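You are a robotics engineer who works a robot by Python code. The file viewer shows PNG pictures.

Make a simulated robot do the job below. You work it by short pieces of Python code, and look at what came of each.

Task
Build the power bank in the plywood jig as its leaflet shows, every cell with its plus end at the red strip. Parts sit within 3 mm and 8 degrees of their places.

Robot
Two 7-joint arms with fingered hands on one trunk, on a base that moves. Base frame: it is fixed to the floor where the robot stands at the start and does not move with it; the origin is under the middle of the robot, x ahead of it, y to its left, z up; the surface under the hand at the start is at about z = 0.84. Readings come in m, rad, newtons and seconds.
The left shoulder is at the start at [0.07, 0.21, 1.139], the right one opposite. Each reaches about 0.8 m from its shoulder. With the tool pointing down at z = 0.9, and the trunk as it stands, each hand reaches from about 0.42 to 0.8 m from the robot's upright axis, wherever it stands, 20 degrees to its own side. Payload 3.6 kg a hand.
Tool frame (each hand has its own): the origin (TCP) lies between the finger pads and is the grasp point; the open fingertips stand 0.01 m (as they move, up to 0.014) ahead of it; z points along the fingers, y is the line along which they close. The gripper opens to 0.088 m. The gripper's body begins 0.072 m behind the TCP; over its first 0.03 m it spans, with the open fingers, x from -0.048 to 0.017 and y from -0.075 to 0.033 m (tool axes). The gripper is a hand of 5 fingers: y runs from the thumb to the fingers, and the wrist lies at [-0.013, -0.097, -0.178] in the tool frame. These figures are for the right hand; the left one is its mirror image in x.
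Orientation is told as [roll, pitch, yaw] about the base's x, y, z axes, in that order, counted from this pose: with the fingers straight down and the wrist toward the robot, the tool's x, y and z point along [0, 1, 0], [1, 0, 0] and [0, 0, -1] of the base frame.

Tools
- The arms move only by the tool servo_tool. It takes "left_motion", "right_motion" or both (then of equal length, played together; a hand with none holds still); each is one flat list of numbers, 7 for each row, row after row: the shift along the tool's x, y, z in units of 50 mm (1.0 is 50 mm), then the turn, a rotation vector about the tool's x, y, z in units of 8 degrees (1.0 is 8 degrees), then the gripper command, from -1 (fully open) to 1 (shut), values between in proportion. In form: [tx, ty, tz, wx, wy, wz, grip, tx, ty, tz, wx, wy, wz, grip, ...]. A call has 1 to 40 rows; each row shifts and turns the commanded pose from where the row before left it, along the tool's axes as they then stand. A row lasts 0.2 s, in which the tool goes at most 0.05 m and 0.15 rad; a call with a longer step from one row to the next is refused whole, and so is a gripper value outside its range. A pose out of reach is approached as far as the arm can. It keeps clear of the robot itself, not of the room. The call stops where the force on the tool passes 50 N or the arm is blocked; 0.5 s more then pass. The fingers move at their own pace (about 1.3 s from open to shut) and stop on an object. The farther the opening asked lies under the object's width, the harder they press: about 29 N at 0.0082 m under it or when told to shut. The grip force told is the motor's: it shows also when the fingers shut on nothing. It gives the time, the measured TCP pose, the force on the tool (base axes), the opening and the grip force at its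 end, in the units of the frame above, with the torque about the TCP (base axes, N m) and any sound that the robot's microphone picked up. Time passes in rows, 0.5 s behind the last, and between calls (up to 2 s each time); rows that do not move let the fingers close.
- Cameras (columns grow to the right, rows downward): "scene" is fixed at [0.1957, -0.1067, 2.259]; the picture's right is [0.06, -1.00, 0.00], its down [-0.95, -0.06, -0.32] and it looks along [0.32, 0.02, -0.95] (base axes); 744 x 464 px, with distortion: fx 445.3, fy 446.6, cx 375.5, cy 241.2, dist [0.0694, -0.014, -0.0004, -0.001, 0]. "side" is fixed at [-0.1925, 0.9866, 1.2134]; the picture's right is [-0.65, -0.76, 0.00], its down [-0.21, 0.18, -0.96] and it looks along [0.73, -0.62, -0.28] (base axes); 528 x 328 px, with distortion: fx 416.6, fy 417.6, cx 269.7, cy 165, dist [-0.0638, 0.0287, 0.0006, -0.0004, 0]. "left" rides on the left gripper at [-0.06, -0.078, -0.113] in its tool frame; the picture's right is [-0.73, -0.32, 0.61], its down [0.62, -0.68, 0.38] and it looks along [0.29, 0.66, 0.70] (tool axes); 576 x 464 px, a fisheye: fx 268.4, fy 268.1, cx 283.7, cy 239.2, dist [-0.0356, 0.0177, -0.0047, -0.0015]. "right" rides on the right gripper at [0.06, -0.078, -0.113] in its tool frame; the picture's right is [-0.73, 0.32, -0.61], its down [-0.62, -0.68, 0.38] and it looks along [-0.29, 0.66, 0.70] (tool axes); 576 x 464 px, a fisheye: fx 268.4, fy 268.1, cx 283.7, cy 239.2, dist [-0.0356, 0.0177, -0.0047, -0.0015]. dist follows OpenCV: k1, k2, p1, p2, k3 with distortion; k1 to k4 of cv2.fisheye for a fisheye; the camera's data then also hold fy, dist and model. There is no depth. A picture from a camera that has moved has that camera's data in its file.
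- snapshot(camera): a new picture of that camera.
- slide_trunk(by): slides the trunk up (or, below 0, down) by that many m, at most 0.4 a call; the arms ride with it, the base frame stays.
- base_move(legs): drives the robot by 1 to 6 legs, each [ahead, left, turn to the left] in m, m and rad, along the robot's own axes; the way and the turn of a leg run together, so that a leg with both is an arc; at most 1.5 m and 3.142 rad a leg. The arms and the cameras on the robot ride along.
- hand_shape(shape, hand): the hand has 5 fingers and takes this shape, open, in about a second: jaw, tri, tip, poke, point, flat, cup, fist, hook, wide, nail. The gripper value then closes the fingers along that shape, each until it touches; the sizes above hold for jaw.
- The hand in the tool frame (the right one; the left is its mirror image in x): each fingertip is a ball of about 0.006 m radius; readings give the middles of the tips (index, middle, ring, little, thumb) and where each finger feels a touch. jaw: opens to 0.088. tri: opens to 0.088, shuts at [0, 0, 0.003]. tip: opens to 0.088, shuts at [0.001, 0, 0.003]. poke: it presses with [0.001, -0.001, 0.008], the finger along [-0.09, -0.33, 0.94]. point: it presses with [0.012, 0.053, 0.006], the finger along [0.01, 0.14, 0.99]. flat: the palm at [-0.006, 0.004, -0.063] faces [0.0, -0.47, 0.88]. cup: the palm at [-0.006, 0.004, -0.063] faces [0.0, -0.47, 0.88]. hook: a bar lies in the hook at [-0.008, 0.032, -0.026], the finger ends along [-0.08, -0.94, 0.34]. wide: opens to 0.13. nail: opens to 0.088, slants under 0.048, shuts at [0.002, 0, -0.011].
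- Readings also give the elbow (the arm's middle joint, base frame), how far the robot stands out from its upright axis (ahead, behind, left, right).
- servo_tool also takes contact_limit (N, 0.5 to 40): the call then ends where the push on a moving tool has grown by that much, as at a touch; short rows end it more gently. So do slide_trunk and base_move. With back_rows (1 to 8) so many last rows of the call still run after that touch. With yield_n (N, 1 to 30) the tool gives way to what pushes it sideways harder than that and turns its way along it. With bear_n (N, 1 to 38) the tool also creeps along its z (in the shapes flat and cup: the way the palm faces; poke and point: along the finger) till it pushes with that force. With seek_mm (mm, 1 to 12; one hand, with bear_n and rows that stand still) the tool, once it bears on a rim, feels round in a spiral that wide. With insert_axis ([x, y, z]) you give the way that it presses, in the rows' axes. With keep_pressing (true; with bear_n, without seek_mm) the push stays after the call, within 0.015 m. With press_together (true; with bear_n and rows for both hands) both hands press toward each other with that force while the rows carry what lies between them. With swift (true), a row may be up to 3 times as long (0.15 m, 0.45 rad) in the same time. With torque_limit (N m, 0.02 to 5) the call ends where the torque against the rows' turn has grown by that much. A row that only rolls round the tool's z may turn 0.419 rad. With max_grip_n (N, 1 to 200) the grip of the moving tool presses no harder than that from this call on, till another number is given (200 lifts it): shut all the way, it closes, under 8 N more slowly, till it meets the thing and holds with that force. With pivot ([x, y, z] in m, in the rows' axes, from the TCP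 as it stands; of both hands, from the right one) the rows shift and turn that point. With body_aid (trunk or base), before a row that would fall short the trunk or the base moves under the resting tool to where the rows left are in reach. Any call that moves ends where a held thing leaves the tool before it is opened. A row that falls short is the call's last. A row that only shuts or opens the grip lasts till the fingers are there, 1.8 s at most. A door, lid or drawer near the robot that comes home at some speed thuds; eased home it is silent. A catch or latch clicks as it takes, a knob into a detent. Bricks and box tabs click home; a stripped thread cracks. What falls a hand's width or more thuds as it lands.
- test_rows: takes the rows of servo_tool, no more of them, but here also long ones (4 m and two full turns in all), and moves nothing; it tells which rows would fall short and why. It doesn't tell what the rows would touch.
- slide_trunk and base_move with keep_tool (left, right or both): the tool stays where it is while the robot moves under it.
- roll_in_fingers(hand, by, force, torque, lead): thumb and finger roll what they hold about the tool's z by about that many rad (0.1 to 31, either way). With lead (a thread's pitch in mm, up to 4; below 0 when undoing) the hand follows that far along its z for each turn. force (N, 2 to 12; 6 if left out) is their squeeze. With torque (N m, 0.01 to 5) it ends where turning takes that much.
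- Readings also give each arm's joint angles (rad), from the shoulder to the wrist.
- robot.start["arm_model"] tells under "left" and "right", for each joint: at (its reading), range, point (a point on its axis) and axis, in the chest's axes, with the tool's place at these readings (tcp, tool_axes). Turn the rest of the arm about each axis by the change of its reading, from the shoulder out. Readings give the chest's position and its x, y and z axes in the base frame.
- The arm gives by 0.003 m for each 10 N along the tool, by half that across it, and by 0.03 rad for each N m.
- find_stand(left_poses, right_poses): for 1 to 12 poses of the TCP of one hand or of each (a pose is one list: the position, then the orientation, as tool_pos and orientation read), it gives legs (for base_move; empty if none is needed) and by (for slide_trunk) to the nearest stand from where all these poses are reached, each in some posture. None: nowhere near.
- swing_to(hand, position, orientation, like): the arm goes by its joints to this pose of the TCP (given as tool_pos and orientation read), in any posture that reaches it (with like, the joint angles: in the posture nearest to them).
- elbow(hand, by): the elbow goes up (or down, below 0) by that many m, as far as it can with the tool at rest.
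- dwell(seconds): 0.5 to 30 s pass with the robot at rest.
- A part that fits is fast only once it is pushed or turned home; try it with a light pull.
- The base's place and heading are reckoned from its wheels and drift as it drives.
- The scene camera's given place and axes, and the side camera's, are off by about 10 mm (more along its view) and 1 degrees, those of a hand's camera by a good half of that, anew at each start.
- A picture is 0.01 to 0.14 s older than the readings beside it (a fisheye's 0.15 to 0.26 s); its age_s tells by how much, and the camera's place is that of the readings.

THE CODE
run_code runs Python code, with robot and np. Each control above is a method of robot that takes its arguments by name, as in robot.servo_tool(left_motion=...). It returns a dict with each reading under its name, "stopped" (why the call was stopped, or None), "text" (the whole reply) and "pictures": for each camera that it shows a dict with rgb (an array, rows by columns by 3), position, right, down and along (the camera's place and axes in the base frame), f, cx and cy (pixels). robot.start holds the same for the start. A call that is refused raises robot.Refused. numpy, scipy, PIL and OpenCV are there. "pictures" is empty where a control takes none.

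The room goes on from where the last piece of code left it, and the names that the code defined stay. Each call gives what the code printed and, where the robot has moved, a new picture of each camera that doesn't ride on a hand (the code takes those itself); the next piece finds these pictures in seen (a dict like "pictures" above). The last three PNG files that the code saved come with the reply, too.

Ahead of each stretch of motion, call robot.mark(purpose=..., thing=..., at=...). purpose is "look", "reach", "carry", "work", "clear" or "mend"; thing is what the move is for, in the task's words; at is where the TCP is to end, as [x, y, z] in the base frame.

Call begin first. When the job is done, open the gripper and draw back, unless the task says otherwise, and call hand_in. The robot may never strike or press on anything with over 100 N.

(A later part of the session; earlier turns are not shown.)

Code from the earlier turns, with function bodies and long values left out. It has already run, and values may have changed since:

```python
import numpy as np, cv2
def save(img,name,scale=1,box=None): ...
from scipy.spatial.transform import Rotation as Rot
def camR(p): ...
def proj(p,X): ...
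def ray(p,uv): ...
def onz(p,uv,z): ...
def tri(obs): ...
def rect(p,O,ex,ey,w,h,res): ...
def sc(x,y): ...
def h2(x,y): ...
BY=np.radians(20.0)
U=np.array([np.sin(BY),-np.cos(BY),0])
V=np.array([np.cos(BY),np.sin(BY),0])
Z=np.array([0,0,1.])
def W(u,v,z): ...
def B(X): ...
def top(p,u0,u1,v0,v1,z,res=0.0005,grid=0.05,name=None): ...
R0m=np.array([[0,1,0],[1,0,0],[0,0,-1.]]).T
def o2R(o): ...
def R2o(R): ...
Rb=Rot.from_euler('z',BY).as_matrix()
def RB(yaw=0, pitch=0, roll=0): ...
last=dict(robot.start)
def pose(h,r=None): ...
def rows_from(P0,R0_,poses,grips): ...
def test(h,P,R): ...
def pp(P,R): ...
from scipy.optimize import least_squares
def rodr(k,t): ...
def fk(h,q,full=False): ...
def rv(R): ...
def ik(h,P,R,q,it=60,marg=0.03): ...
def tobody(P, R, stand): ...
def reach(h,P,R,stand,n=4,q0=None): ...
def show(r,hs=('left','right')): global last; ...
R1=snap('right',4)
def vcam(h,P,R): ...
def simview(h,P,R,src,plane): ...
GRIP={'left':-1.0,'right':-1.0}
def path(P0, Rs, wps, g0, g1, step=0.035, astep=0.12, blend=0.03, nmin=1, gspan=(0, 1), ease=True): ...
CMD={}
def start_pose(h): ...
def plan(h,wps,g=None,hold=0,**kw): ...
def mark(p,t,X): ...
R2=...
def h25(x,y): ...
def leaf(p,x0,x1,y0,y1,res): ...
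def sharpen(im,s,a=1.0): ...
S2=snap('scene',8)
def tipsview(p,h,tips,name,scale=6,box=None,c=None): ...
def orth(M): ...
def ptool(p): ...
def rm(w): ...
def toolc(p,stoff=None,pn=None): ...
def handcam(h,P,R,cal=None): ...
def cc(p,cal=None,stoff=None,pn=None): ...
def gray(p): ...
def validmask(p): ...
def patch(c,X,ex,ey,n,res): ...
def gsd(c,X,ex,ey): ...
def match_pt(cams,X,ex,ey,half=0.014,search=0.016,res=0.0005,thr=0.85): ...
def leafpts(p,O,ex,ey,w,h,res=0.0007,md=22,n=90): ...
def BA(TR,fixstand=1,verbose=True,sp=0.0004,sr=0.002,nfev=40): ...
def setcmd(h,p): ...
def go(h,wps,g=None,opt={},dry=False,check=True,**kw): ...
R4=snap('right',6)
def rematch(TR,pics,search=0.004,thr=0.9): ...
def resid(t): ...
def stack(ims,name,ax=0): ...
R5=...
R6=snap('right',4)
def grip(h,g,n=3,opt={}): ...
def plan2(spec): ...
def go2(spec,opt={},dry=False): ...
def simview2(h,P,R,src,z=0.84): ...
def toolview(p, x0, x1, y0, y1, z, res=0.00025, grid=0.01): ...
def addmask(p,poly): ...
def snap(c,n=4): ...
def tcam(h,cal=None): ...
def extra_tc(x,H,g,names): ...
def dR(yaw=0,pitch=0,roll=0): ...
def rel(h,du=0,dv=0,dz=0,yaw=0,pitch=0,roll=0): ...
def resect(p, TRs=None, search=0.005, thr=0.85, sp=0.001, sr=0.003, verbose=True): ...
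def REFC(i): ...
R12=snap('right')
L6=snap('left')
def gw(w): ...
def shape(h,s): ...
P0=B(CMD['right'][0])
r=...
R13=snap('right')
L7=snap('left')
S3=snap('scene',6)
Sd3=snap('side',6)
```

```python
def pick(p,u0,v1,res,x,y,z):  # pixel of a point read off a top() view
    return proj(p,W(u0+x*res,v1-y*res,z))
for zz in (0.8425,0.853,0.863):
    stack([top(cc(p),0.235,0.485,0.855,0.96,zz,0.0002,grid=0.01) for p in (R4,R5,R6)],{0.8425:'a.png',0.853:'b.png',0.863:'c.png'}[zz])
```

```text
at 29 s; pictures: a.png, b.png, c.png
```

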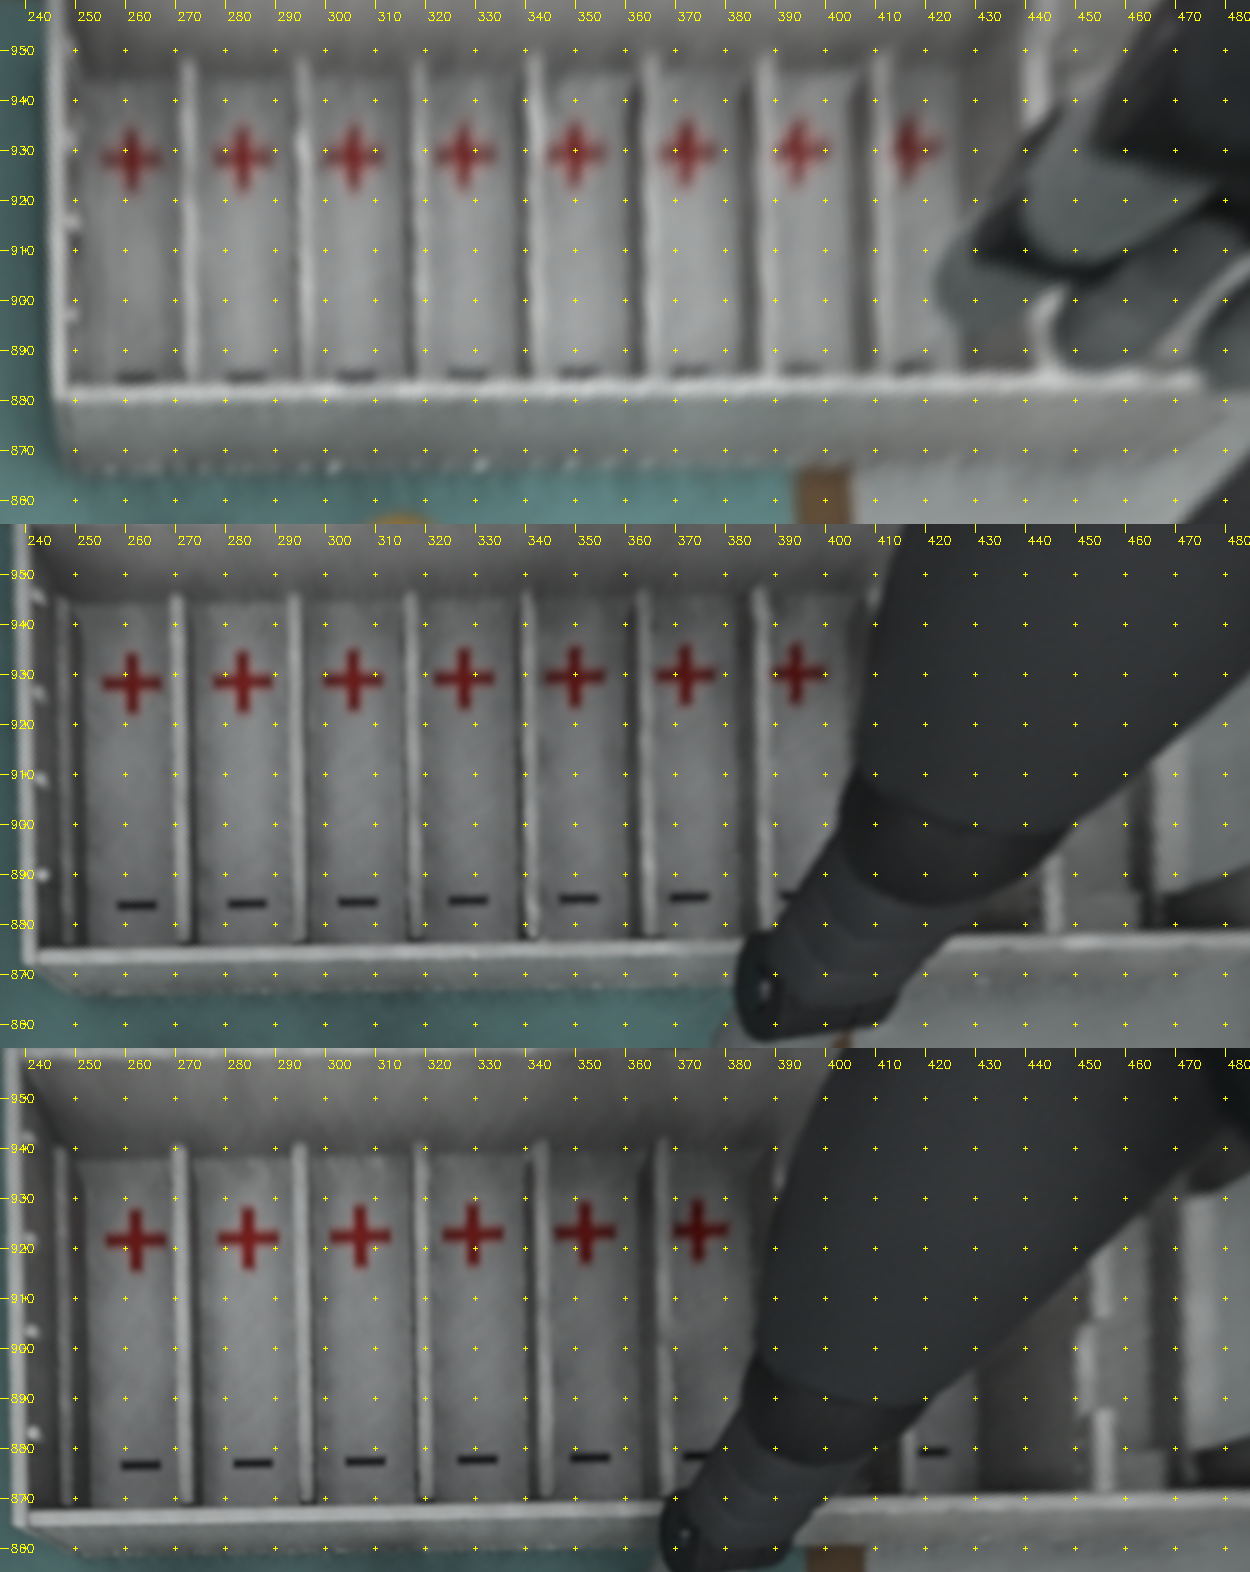

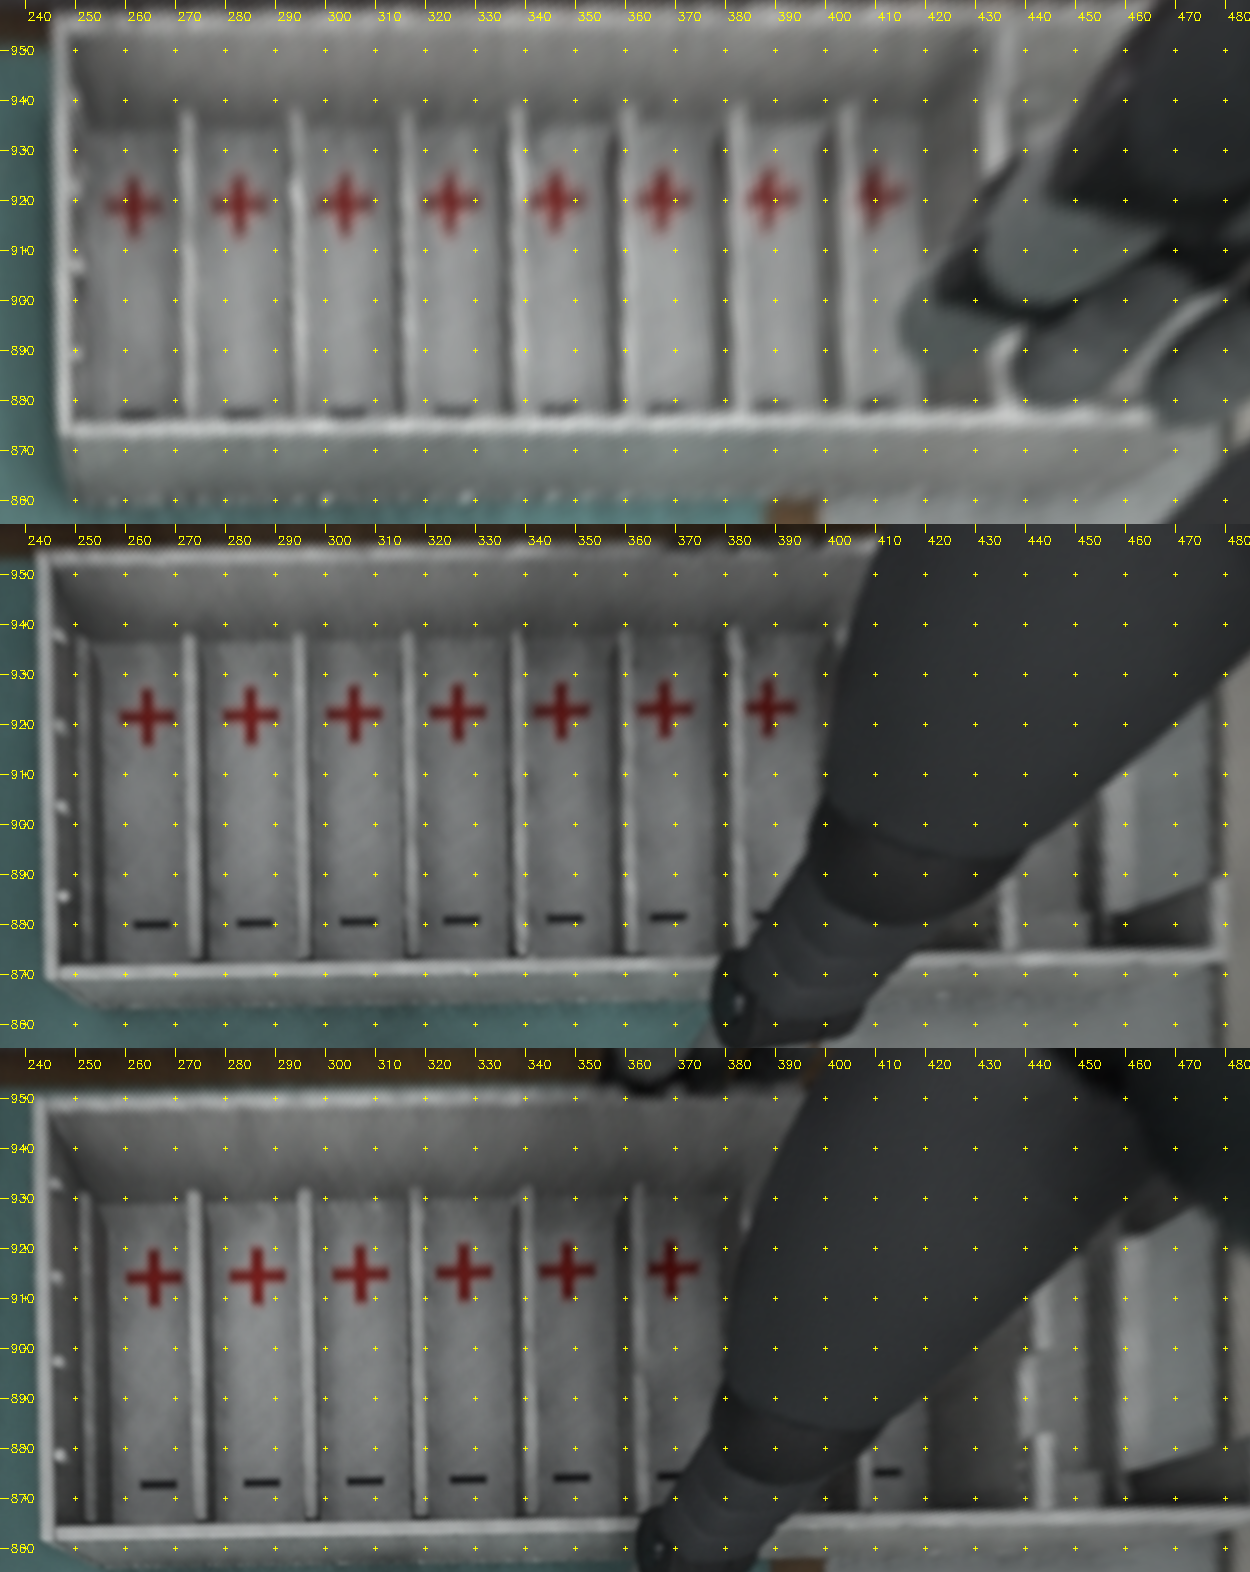

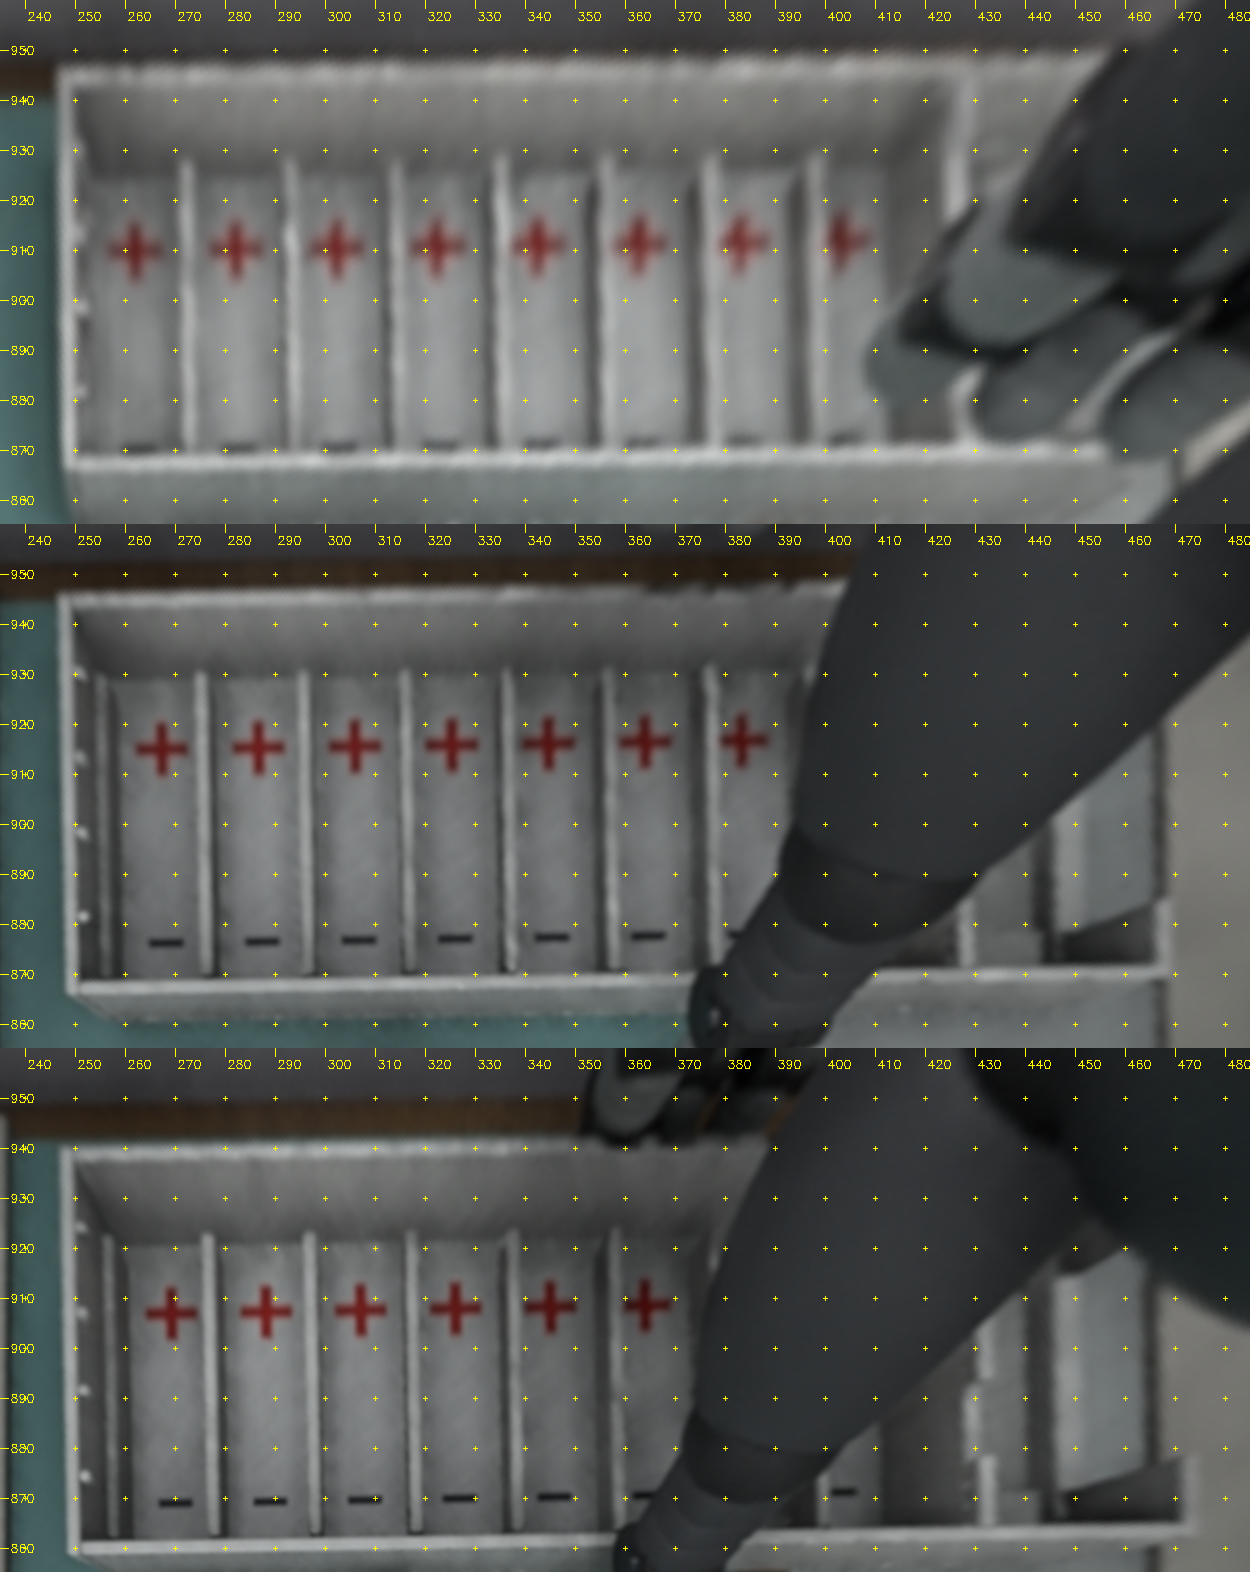

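```python
SX=-0.0961+0.02215*np.arange(8)
PLUS=np.array([[x,0.02225,0.0025] for x in SX]);MINUS=np.array([[x,-0.02225,0.0025] for x in SX])
Bm=np.array([U,V,Z]).T
def objpose(x): return W(*x[:3]),Bm@Rot.from_euler('xyz',np.radians(x[3:])).as_matrix()
def boxlines(x0,x1,y0,y1,z0,z1):
    c=[(x0,y0),(x1,y0),(x1,y1),(x0,y1)];L=[]
    for k in range(4):
        a,b=c[k],c[(k+1)%4];L+=[((*a,z1),(*b,z1)),((*a,z0),(*b,z0)),((*a,z0),(*a,z1))]
    return L
TRAYL=boxlines(-.11085,.11085,-.04,.04,0,.023)
def overlay(c,items,scale=2.5,box=None,gain=1.0):
    x0,y0,x1,y1=box or (0,0,c['rgb'].shape[1],c['rgb'].shape[0])
    im=cv2.resize(c['rgb'][y0:y1,x0:x1],None,fx=scale,fy=scale,interpolation=cv2.INTER_CUBIC)
    if gain!=1: im=np.clip(im.astype(float)*gain,0,255).astype(np.uint8)
    for (O,R),L,col in items:
        for a,b in L:
            X=O+np.linspace(a,b,20)@R.T;q=((proj(c,X)-[x0,y0]+.5)*scale-.5)
            cv2.polylines(im,[np.round(q*16).astype(np.int32)],False,col,1,cv2.LINE_AA,4)
    return im
def trayfit(x0,pics,use=None,verbose=True,prior=None):
    x=np.array(x0,float)
    for rep in range(4):
        O,R=objpose(x);obs=[]
        for p in pics:
            c=cc(p);f=p['f32']
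            for kind,PT in (('+',PLUS),('-',MINUS)):
                for i,q in enumerate(PT):
                    if use and (kind+str(i)) not in use[p['id']]:continue
                    X=O+R@q;g=(np.arange(61)-30)*0.00025
                    uv=proj(c,X+g[None,:,None]*R[:,0]+g[:,None,None]*R[:,1]).astype(np.float32)
                    if uv.min()<0 or uv[...,0].max()>575 or uv[...,1].max()>463:continue
                    a=cv2.remap(f,uv[...,0],uv[...,1],cv2.INTER_LINEAR)
                    if kind=='+':
                        w=(a[...,0]-a[...,1])/(a.mean(2)+10);w=w-np.median(w)
                    else:
                        w=-a.mean(2)/np.median(a);w=w-np.median(w);w[:14]=0;w[-14:]=0;w[:,:6]=0;w[:,-6:]=0
                    if w.max()<0.2:continue
                    w=np.clip(w-0.45*w.max(),0,None);cx=(w.sum(0)@g)/w.sum();cy=(w.sum(1)@g)/w.sum()
                    obs.append((c,q,proj(c,X+cx*R[:,0]+cy*R[:,1]),kind+str(i)))
        def f_(x):
            O,R=objpose(x);e=[(proj(c,O+R@q)-uv)/0.25 for c,q,uv,_ in obs]
            return np.concatenate(e+([prior(x)] if prior else []))
        s=least_squares(f_,x,x_scale=[1e-3]*3+[0.3]*3,loss='cauchy',f_scale=2);x=s.x
    if verbose:
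        O,R=objpose(x);print('tray',np.round(x[:3]*1000,1),np.round(x[3:],2),'sd',np.round(np.sqrt(np.diag(np.linalg.inv(s.jac.T@s.jac)))*[1e3,1e3,1e3,1,1,1],2))
        print('  ',[(c['id'],n,round(float(np.linalg.norm(proj(c,O+R@q)-uv)),1)) for c,q,uv,n in obs])
    return x
allm=[k+str(i) for k in '+-' for i in range(8)]
useR=['+0','+1','+2','+3','+4','-0','-1','-2','-3','-4','-7']
print('seated');xs=trayfit([-0.0414,0.4872,0.849,0,0,0.6],[R12,L6],{R12['id']:useR,L6['id']:['+0','+1']})
xs1=trayfit([-0.0414,0.4872,0.849,0,0,0.6],[R12],{R12['id']:useR})
x0=np.array([0,0,0,10,0,-41.5]);O,R=objpose(x0);x0[:3]=B(W(-0.0581,0.5209,0.865)-R@PLUS[2])
xt=trayfit(x0,[R13,L7],{R13['id']:[m for m in allm if m not in('+4','+5')],L7['id']:['+0','+1','+2']})
O,R=objpose(xt);print(np.round(B(O+np.array([[sx*.111,sy*.04,0] for sx in(-1,1) for sy in(-1,1)])@R.T)*1000,1))
save(overlay(cc(R13),[(objpose(xt),TRAYL,(255,255,0))]),'a.png')
save(overlay(cc(L7),[(objpose(xt),TRAYL,(255,255,0))],5,(240,60,440,270)),'b.png')
save(overlay(cc(Sd3),[(objpose(xt),TRAYL,(255,255,0))],10,(290,150,420,230)),'c.png')
```

```text
seated
tray [-40.9 485.8 851.4] [-0.22 -1.2   0.26] sd [0.05 0.1  0.18 0.27 0.2  0.09]
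   [(26, '+0', 0.8), (26, '+1', 0.2), (26, '+2', 0.2), (26, '+3', 0.2), (26, '+4', 0.3), (26, '-0', 0.2), (26, '-1', 0.2), (26, '-2', 0.1), (26, '-3', 0.0), (26, '-4', 0.1), (26, '-7', 0.2), (27, '+1', 0.9)]
tray [-40.9 485.8 851.4] [-0.23 -1.12  0.28] sd [0.05 0.11 0.19 0.28 0.21 0.09]
   [(26, '+0', 0.7), (26, '+1', 0.1), (26, '+2', 0.2), (26, '+3', 0.2), (26, '+4', 0.3), (26, '-0', 0.3), (26, '-1', 0.2), (26, '-2', 0.1), (26, '-3', 0.1), (26, '-4', 0.2), (26, '-7', 0.2)]
tray [-33.5 470.3 858.4] [  7.94   1.36 -41.1 ] sd [0.11 0.09 0.21 0.41 0.2  0.11]
   [(29, '+0', 1.4), (29, '+1', 0.4), (29, '+2', 0.4), (29, '+3', 0.3), (29, '+6', 0.0), (29, '+7', 0.2), (29, '-0', 0.1), (29, '-1', 0.8), (29, '-2', 0.6), (29, '-3', 1.1), (29, '-4', 0.7), (29, '-5', 0.3), (29, '-6', 0.6), (30, '+0', 0.2), (30, '+1', 0.7), (30, '+2', 0.5)]
[[-143.2  513.4  855.6]
 [ -90.9  573.   866.6]
 [  24.   367.6  850.3]
 [  76.3  427.1  861.3]]
at 29 s; pictures: a.png, b.png, c.png
```

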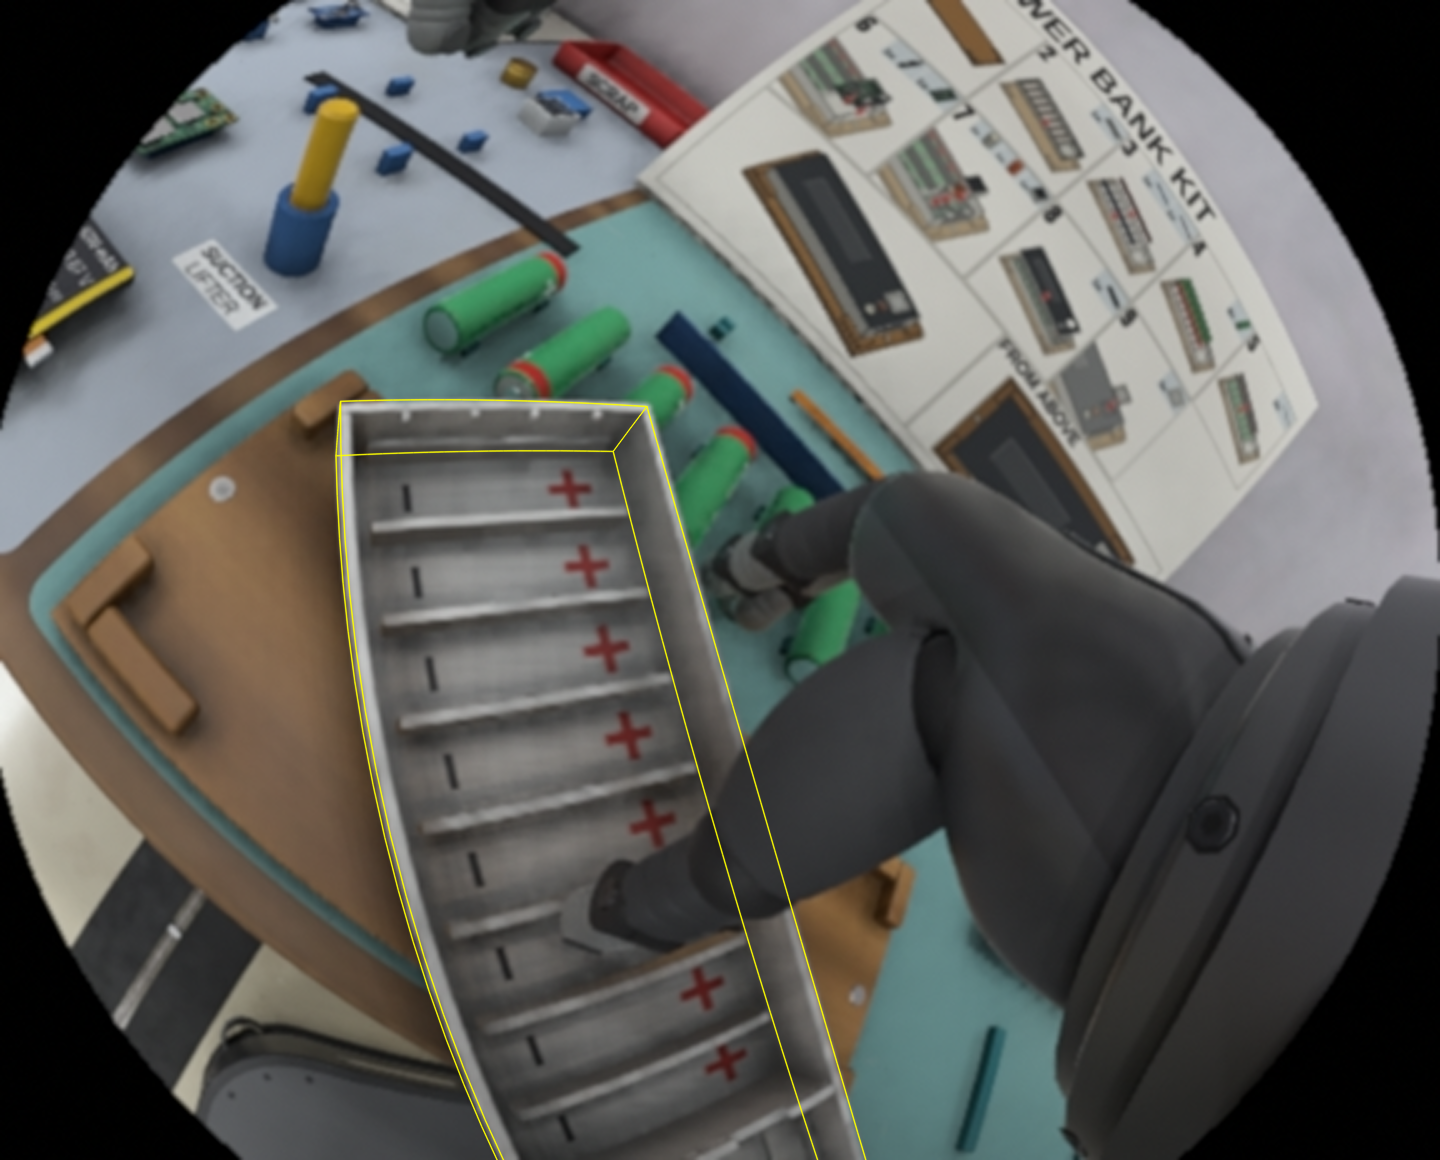

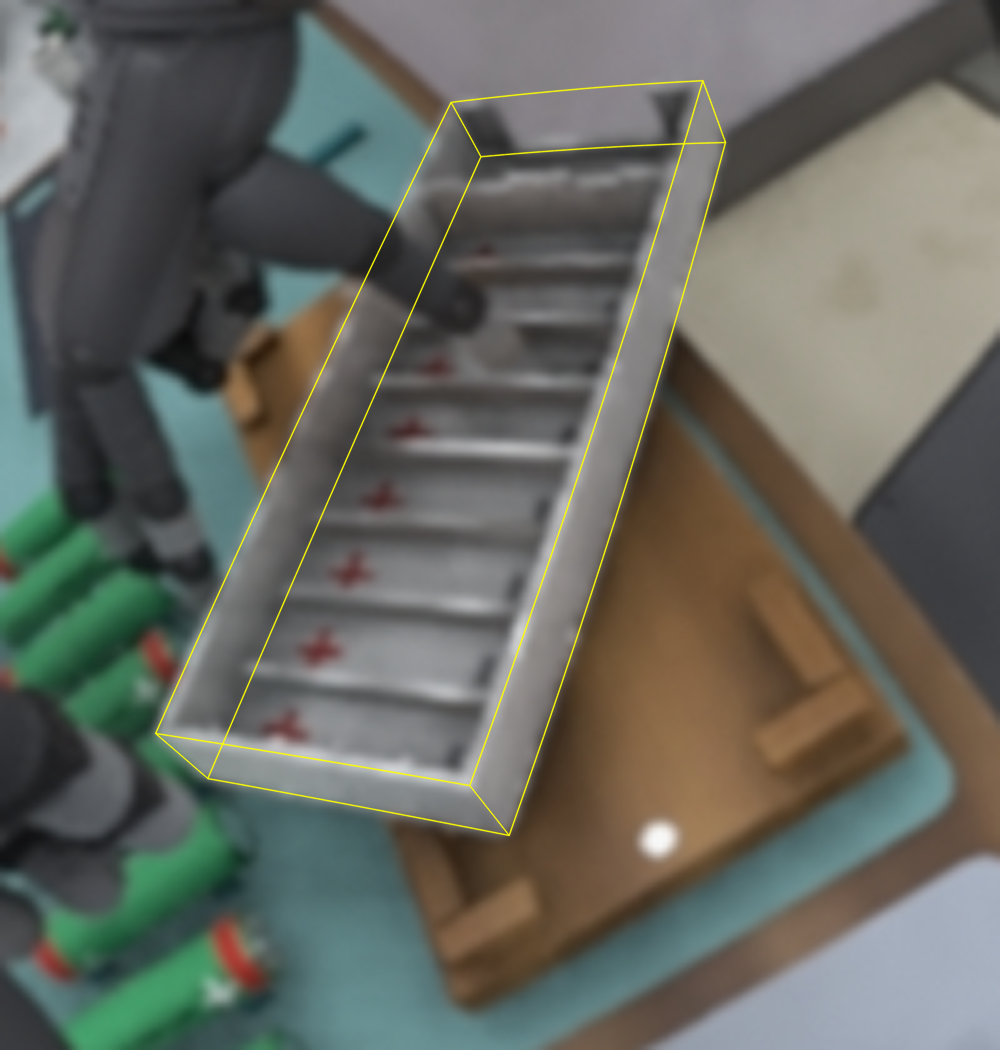

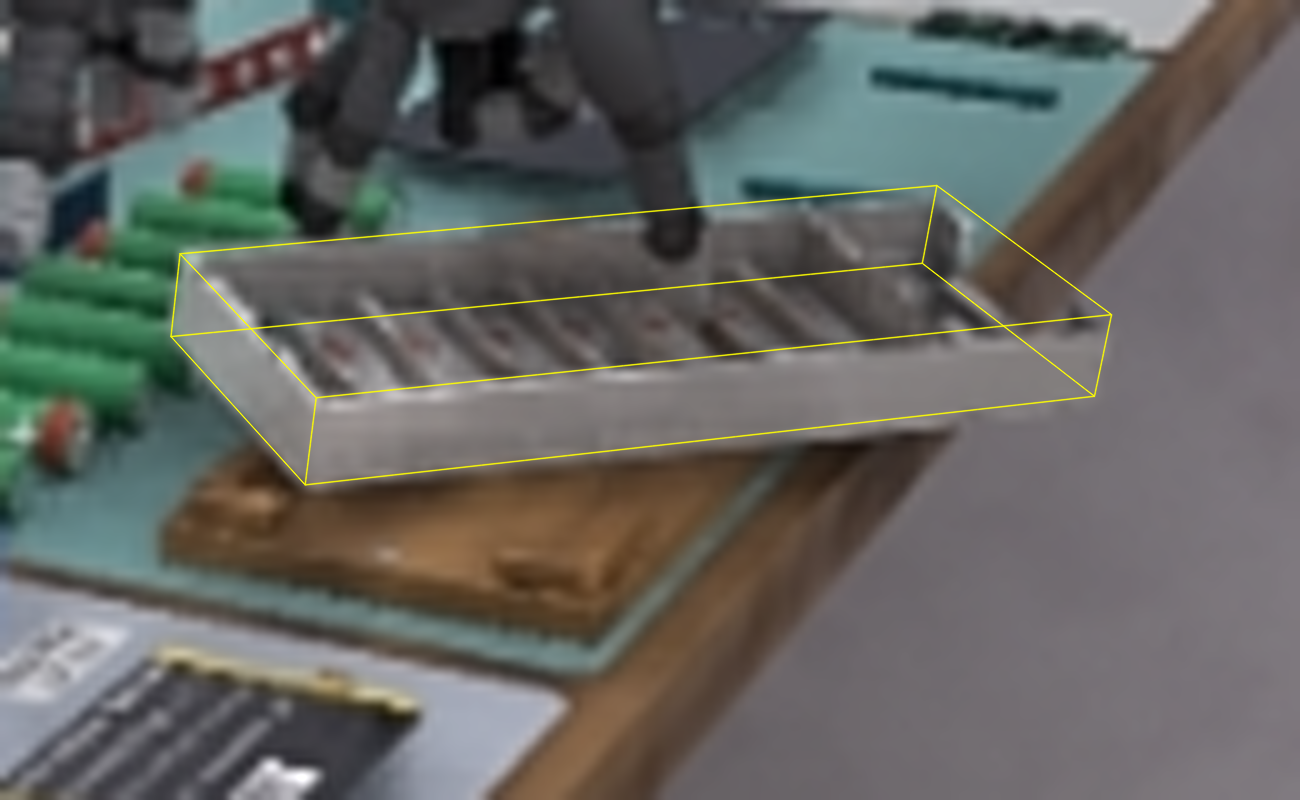

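```python
CMD['right']=toolc(R13);CMD['left']=toolc(L7);GRIP['right']=gw(0.0816)
xt2=xt.copy();xt2[4]=2.3;xt2[2]-=0.001
O,R=objpose(xt2);Rg2=np.array([-R[:,0],R[:,1],-R[:,2]]).T;Pg=O+R@np.array([0.002,0,0.0165])
print(B(Pg),np.degrees(Rot.from_matrix(Rb.T@Rg2@R0m.T).as_euler('xyz')))
for h in('right','left'):
    P0,Rr=CMD[h]
    r=go(h,[(P0+[0,0,0.03],Rr),(Pg+R[:,2]*0.04,Rg2),(Pg,Rg2),(Pg+[0,0,0.025],Rg2),(W(-0.04,0.487,0.89),RB(0.6)),(W(-0.04,0.487,0.865),RB(0.6))],dry=True)
STAND1=(B(np.array([0.188,-0.168,0]))[0],B(np.array([0.188,-0.168,0]))[1],np.degrees(0.69)-20,0.0)
print(STAND1,last['chest position'])
for dz in(-0.1,-0.05,0,0.05,0.1,0.15):
    st=(*STAND1[:3],dz);print(dz,reach('right',Pg,Rg2,st,n=1,q0=last['right_joint angles']))
```

```text
[-0.03295623  0.46680177  0.87369505] [  2.32225099  -7.93574409 -41.41828133]
18 rows: right hand would fall short: row 5, 6, 7, 8, 9 (row 5: the arm would meet the robot's body; short by 0.009 m and 0.087 rad; another posture of the arm reaches the last pose; with body_aid the robot looks for a place from which the rows are in reach)
17 rows: left hand would fall short: row 8, 9, 13, 14, 15, 16, 17 (row 8: the arm would meet the other arm; short by 0.021 m and 0.052 rad; the last pose is in reach with the trunk moved by 0.1 m; with body_aid the robot looks for a place from which the rows are in reach)
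(np.float64(0.22216814723725833), np.float64(0.11920282862903844), np.float64(19.5340878640268), 0.0) [0.1891, -0.1635, 1.136]
-0.1 (array([ 2.32392508, -0.37143   , -2.13382124,  1.6147092 ,  1.99174265,
       -1.38372   ,  2.67832664]), np.float64(0.05070658631250147))
-0.05 (array([ 2.15867555, -0.37143   , -2.15753473,  1.60812844,  1.86170897,
       -1.38372   ,  2.76410075]), np.float64(0.054028967782639256))
0 (array([ 1.99186855, -0.37143   , -2.19375053,  1.57719661,  1.7336704 ,
       -1.38372   ,  2.82536122]), np.float64(0.0576705343392951))
0.05 (array([ 1.82317895, -0.37143   , -2.23609387,  1.51865098,  1.60797238,
       -1.38372   ,  2.86205802]), np.float64(0.060899319526844096))
0.1 (array([ 1.65069991, -0.37143   , -2.27763177,  1.42949471,  1.4830407 ,
       -1.38372   ,  2.8742468 ]), np.float64(0.06322488464533638))
0.15 (array([ 1.47035629, -0.37143   , -2.30995055,  1.30546527,  1.35371328,
       -1.38372   ,  2.86064708]), np.float64(0.0643623412230014))
at 29 s; pictures: scene, side
```

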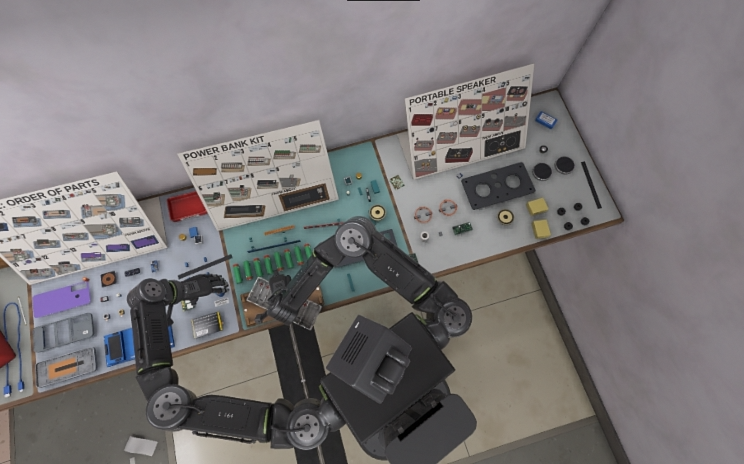

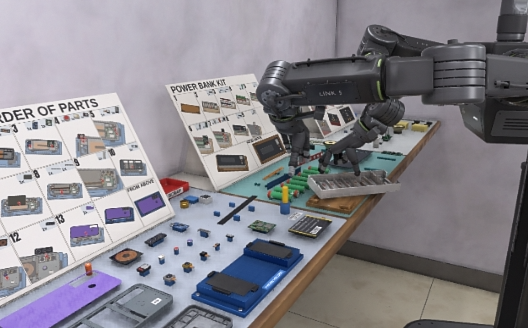

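```python
def follow(h,q,wps,stand,verbose=True):
    q=np.array(q);Pc,Rc=fk(h,q)
    Rs=Rot.from_euler('z',BY+np.radians(stand[2])).as_matrix();P=Rs@Pc+W(stand[0],stand[1],stand[3]);R=Rs@Rc;out=[]
    for w in wps:
        poses,_=path(P,R,[w],0,0,step=0.03,astep=0.12,ease=False);em=0
        for Pn,Rn in poses:
            q,e=ik(h,*tobody(Pn,Rn,stand),q,marg=0.0,it=25);em=max(em,e)
        P,R=w;out.append(em)
        if verbose:print(np.round(B(P)*1000),'err',round(em*1000,1),'end',round(e*1000,1),np.round(q,2),'elbow',np.round(B(Rs@fk(h,q,True)[2][3]+W(stand[0],stand[1],stand[3])),2))
    return q,out
follow('left',last['left_joint angles'],[(Pg+R[:,2]*0.04,Rg2),(Pg,Rg2),(W(-0.04,0.487,0.89),RB(0.6)),(W(-0.04,0.487,0.865),RB(0.6)),(W(-0.026,0.669,0.857),RB(-3.5)),(W(-0.058,0.451,0.879),RB(0.6)),(W(-0.228,0.53,0.955),RB(-80))],STAND1)
follow('right',last['right_joint angles'],[(W(-0.04,0.5,0.92),RB(4)),(W(0.17,0.54,0.95),RB(75)),(W(0.169,0.69,0.857),RB(-9)),(W(-0.06,0.523,0.88),RB(0.6))],STAND1)
stack([simview2('right',W(0.17,0.54,0.95),RB(75),cc(S2)),simview2('right',W(0.15,0.56,0.93),RB(60,10),cc(S2))],'a.png',1)
```

```text
[-35. 462. 913.] err 0.1 end 0.1 [ 1.87  1.14 -2.15  2.32  1.23 -0.49  0.24] elbow [-0.3   0.17  1.17]
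[-33. 467. 874.] err 0.1 end 0.1 [ 1.74  1.09 -2.15  2.27  1.04 -0.43  0.34] elbow [-0.3   0.18  1.15]
[-40. 487. 890.] err 0.1 end 0.0 [ 1.6   0.94 -1.88  2.34  0.74 -1.11  1.3 ] elbow [-0.29  0.23  1.14]
[-40. 487. 865.] err 0.0 end 0.0 [ 1.54  0.93 -1.91  2.31  0.66 -1.08  1.33] elbow [-0.28  0.23  1.12]
[-26. 669. 857.] err 0.1 end 0.1 [ 1.54  0.48 -1.86  1.53  1.02 -0.8   0.95] elbow [-0.21  0.34  1.12]
[-58. 451. 879.] err 0.0 end 0.0 [ 1.59  1.08 -1.94  2.44  0.67 -1.08  1.29] elbow [-0.3   0.19  1.13]
[-228.  530.  955.] err 0.2 end 0.1 [ 1.7   0.91 -1.81  1.22  2.34 -1.41 -1.53] elbow [-0.28  0.24  1.16]
[-40. 500. 920.] err 0.0 end 0.0 [ 1.9  -0.17 -1.98  1.67  1.28 -1.41  2.17] elbow [0.23 0.5  1.22]
[170. 540. 950.] err 0.2 end 0.1 [ 2.34  0.71 -2.51  2.29  1.34 -0.36  0.66] elbow [0.51 0.5  1.29]
[169. 690. 857.] err 0.1 end 0.0 [ 1.8   0.47 -2.22  1.79  0.99 -1.21  2.03] elbow [0.41 0.56 1.19]
[-60. 523. 880.] err 0.1 end 0.1 [ 1.75 -0.23 -2.01  1.48  1.21 -1.41  2.13] elbow [0.21 0.5  1.18]
at 29 s; pictures: a.png
```

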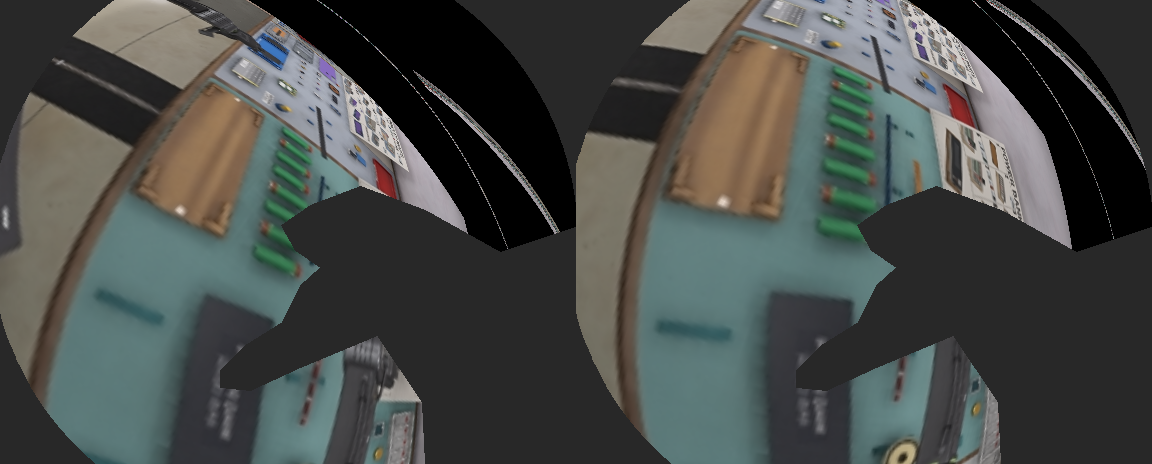

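```python
mark('mend','the tray',W(0.15,0.535,0.92))
P0,Rr=CMD['right']
r=go('right',[(P0+[0,0,0.045],Rr),(W(0.08,0.53,0.935),RB(45)),(W(0.15,0.535,0.92),RB(75))],step=0.025,blend=0.02)
R14=snap('right');L8=snap('left');S4=snap('scene');resect(R14);resect(L8)
save(R14['rgb'],'a.png',2.5);save(L8['rgb'],'b.png',2.5)
```

```text
right uvz [154.1 535.9 918.4] rpy [-0.4 -0.4 74.7] F [-0.3  0.6 -0.3] w 0.0812 gf 0.0 q [2.032, 0.801, -2.236, 2.283, 1.136, -0.565, 0.735]
{'time_s': 32.6, "right joints allow a turn about the tool's z of": [2.793, -0.175], 'stops so far': '1, the hardest at 60 N'} {}
  err mm [ 4.1  0.9 -1.6] deg [ 0.49  0.28 -0.35]
right 33 n 31 med 0.14 corr [ 2.  -4.5 -1.2] [ 0.13  0.12 -0.21] sd [0.3 0.2 0.4] tool [155.2 531.  919.5] [-0.38 -0.46 74.45]
left 34 n 19 med 0.21 corr [-0.1  1.1 -0.2] [ 0.22  0.18 -0.01] sd [0.2 0.3 0.4] tool [-226.3  531.6  957.6] [ 4.500e-01 -5.000e-02 -7.996e+01]
at 33 s; pictures: scene, side, a.png, b.png
```

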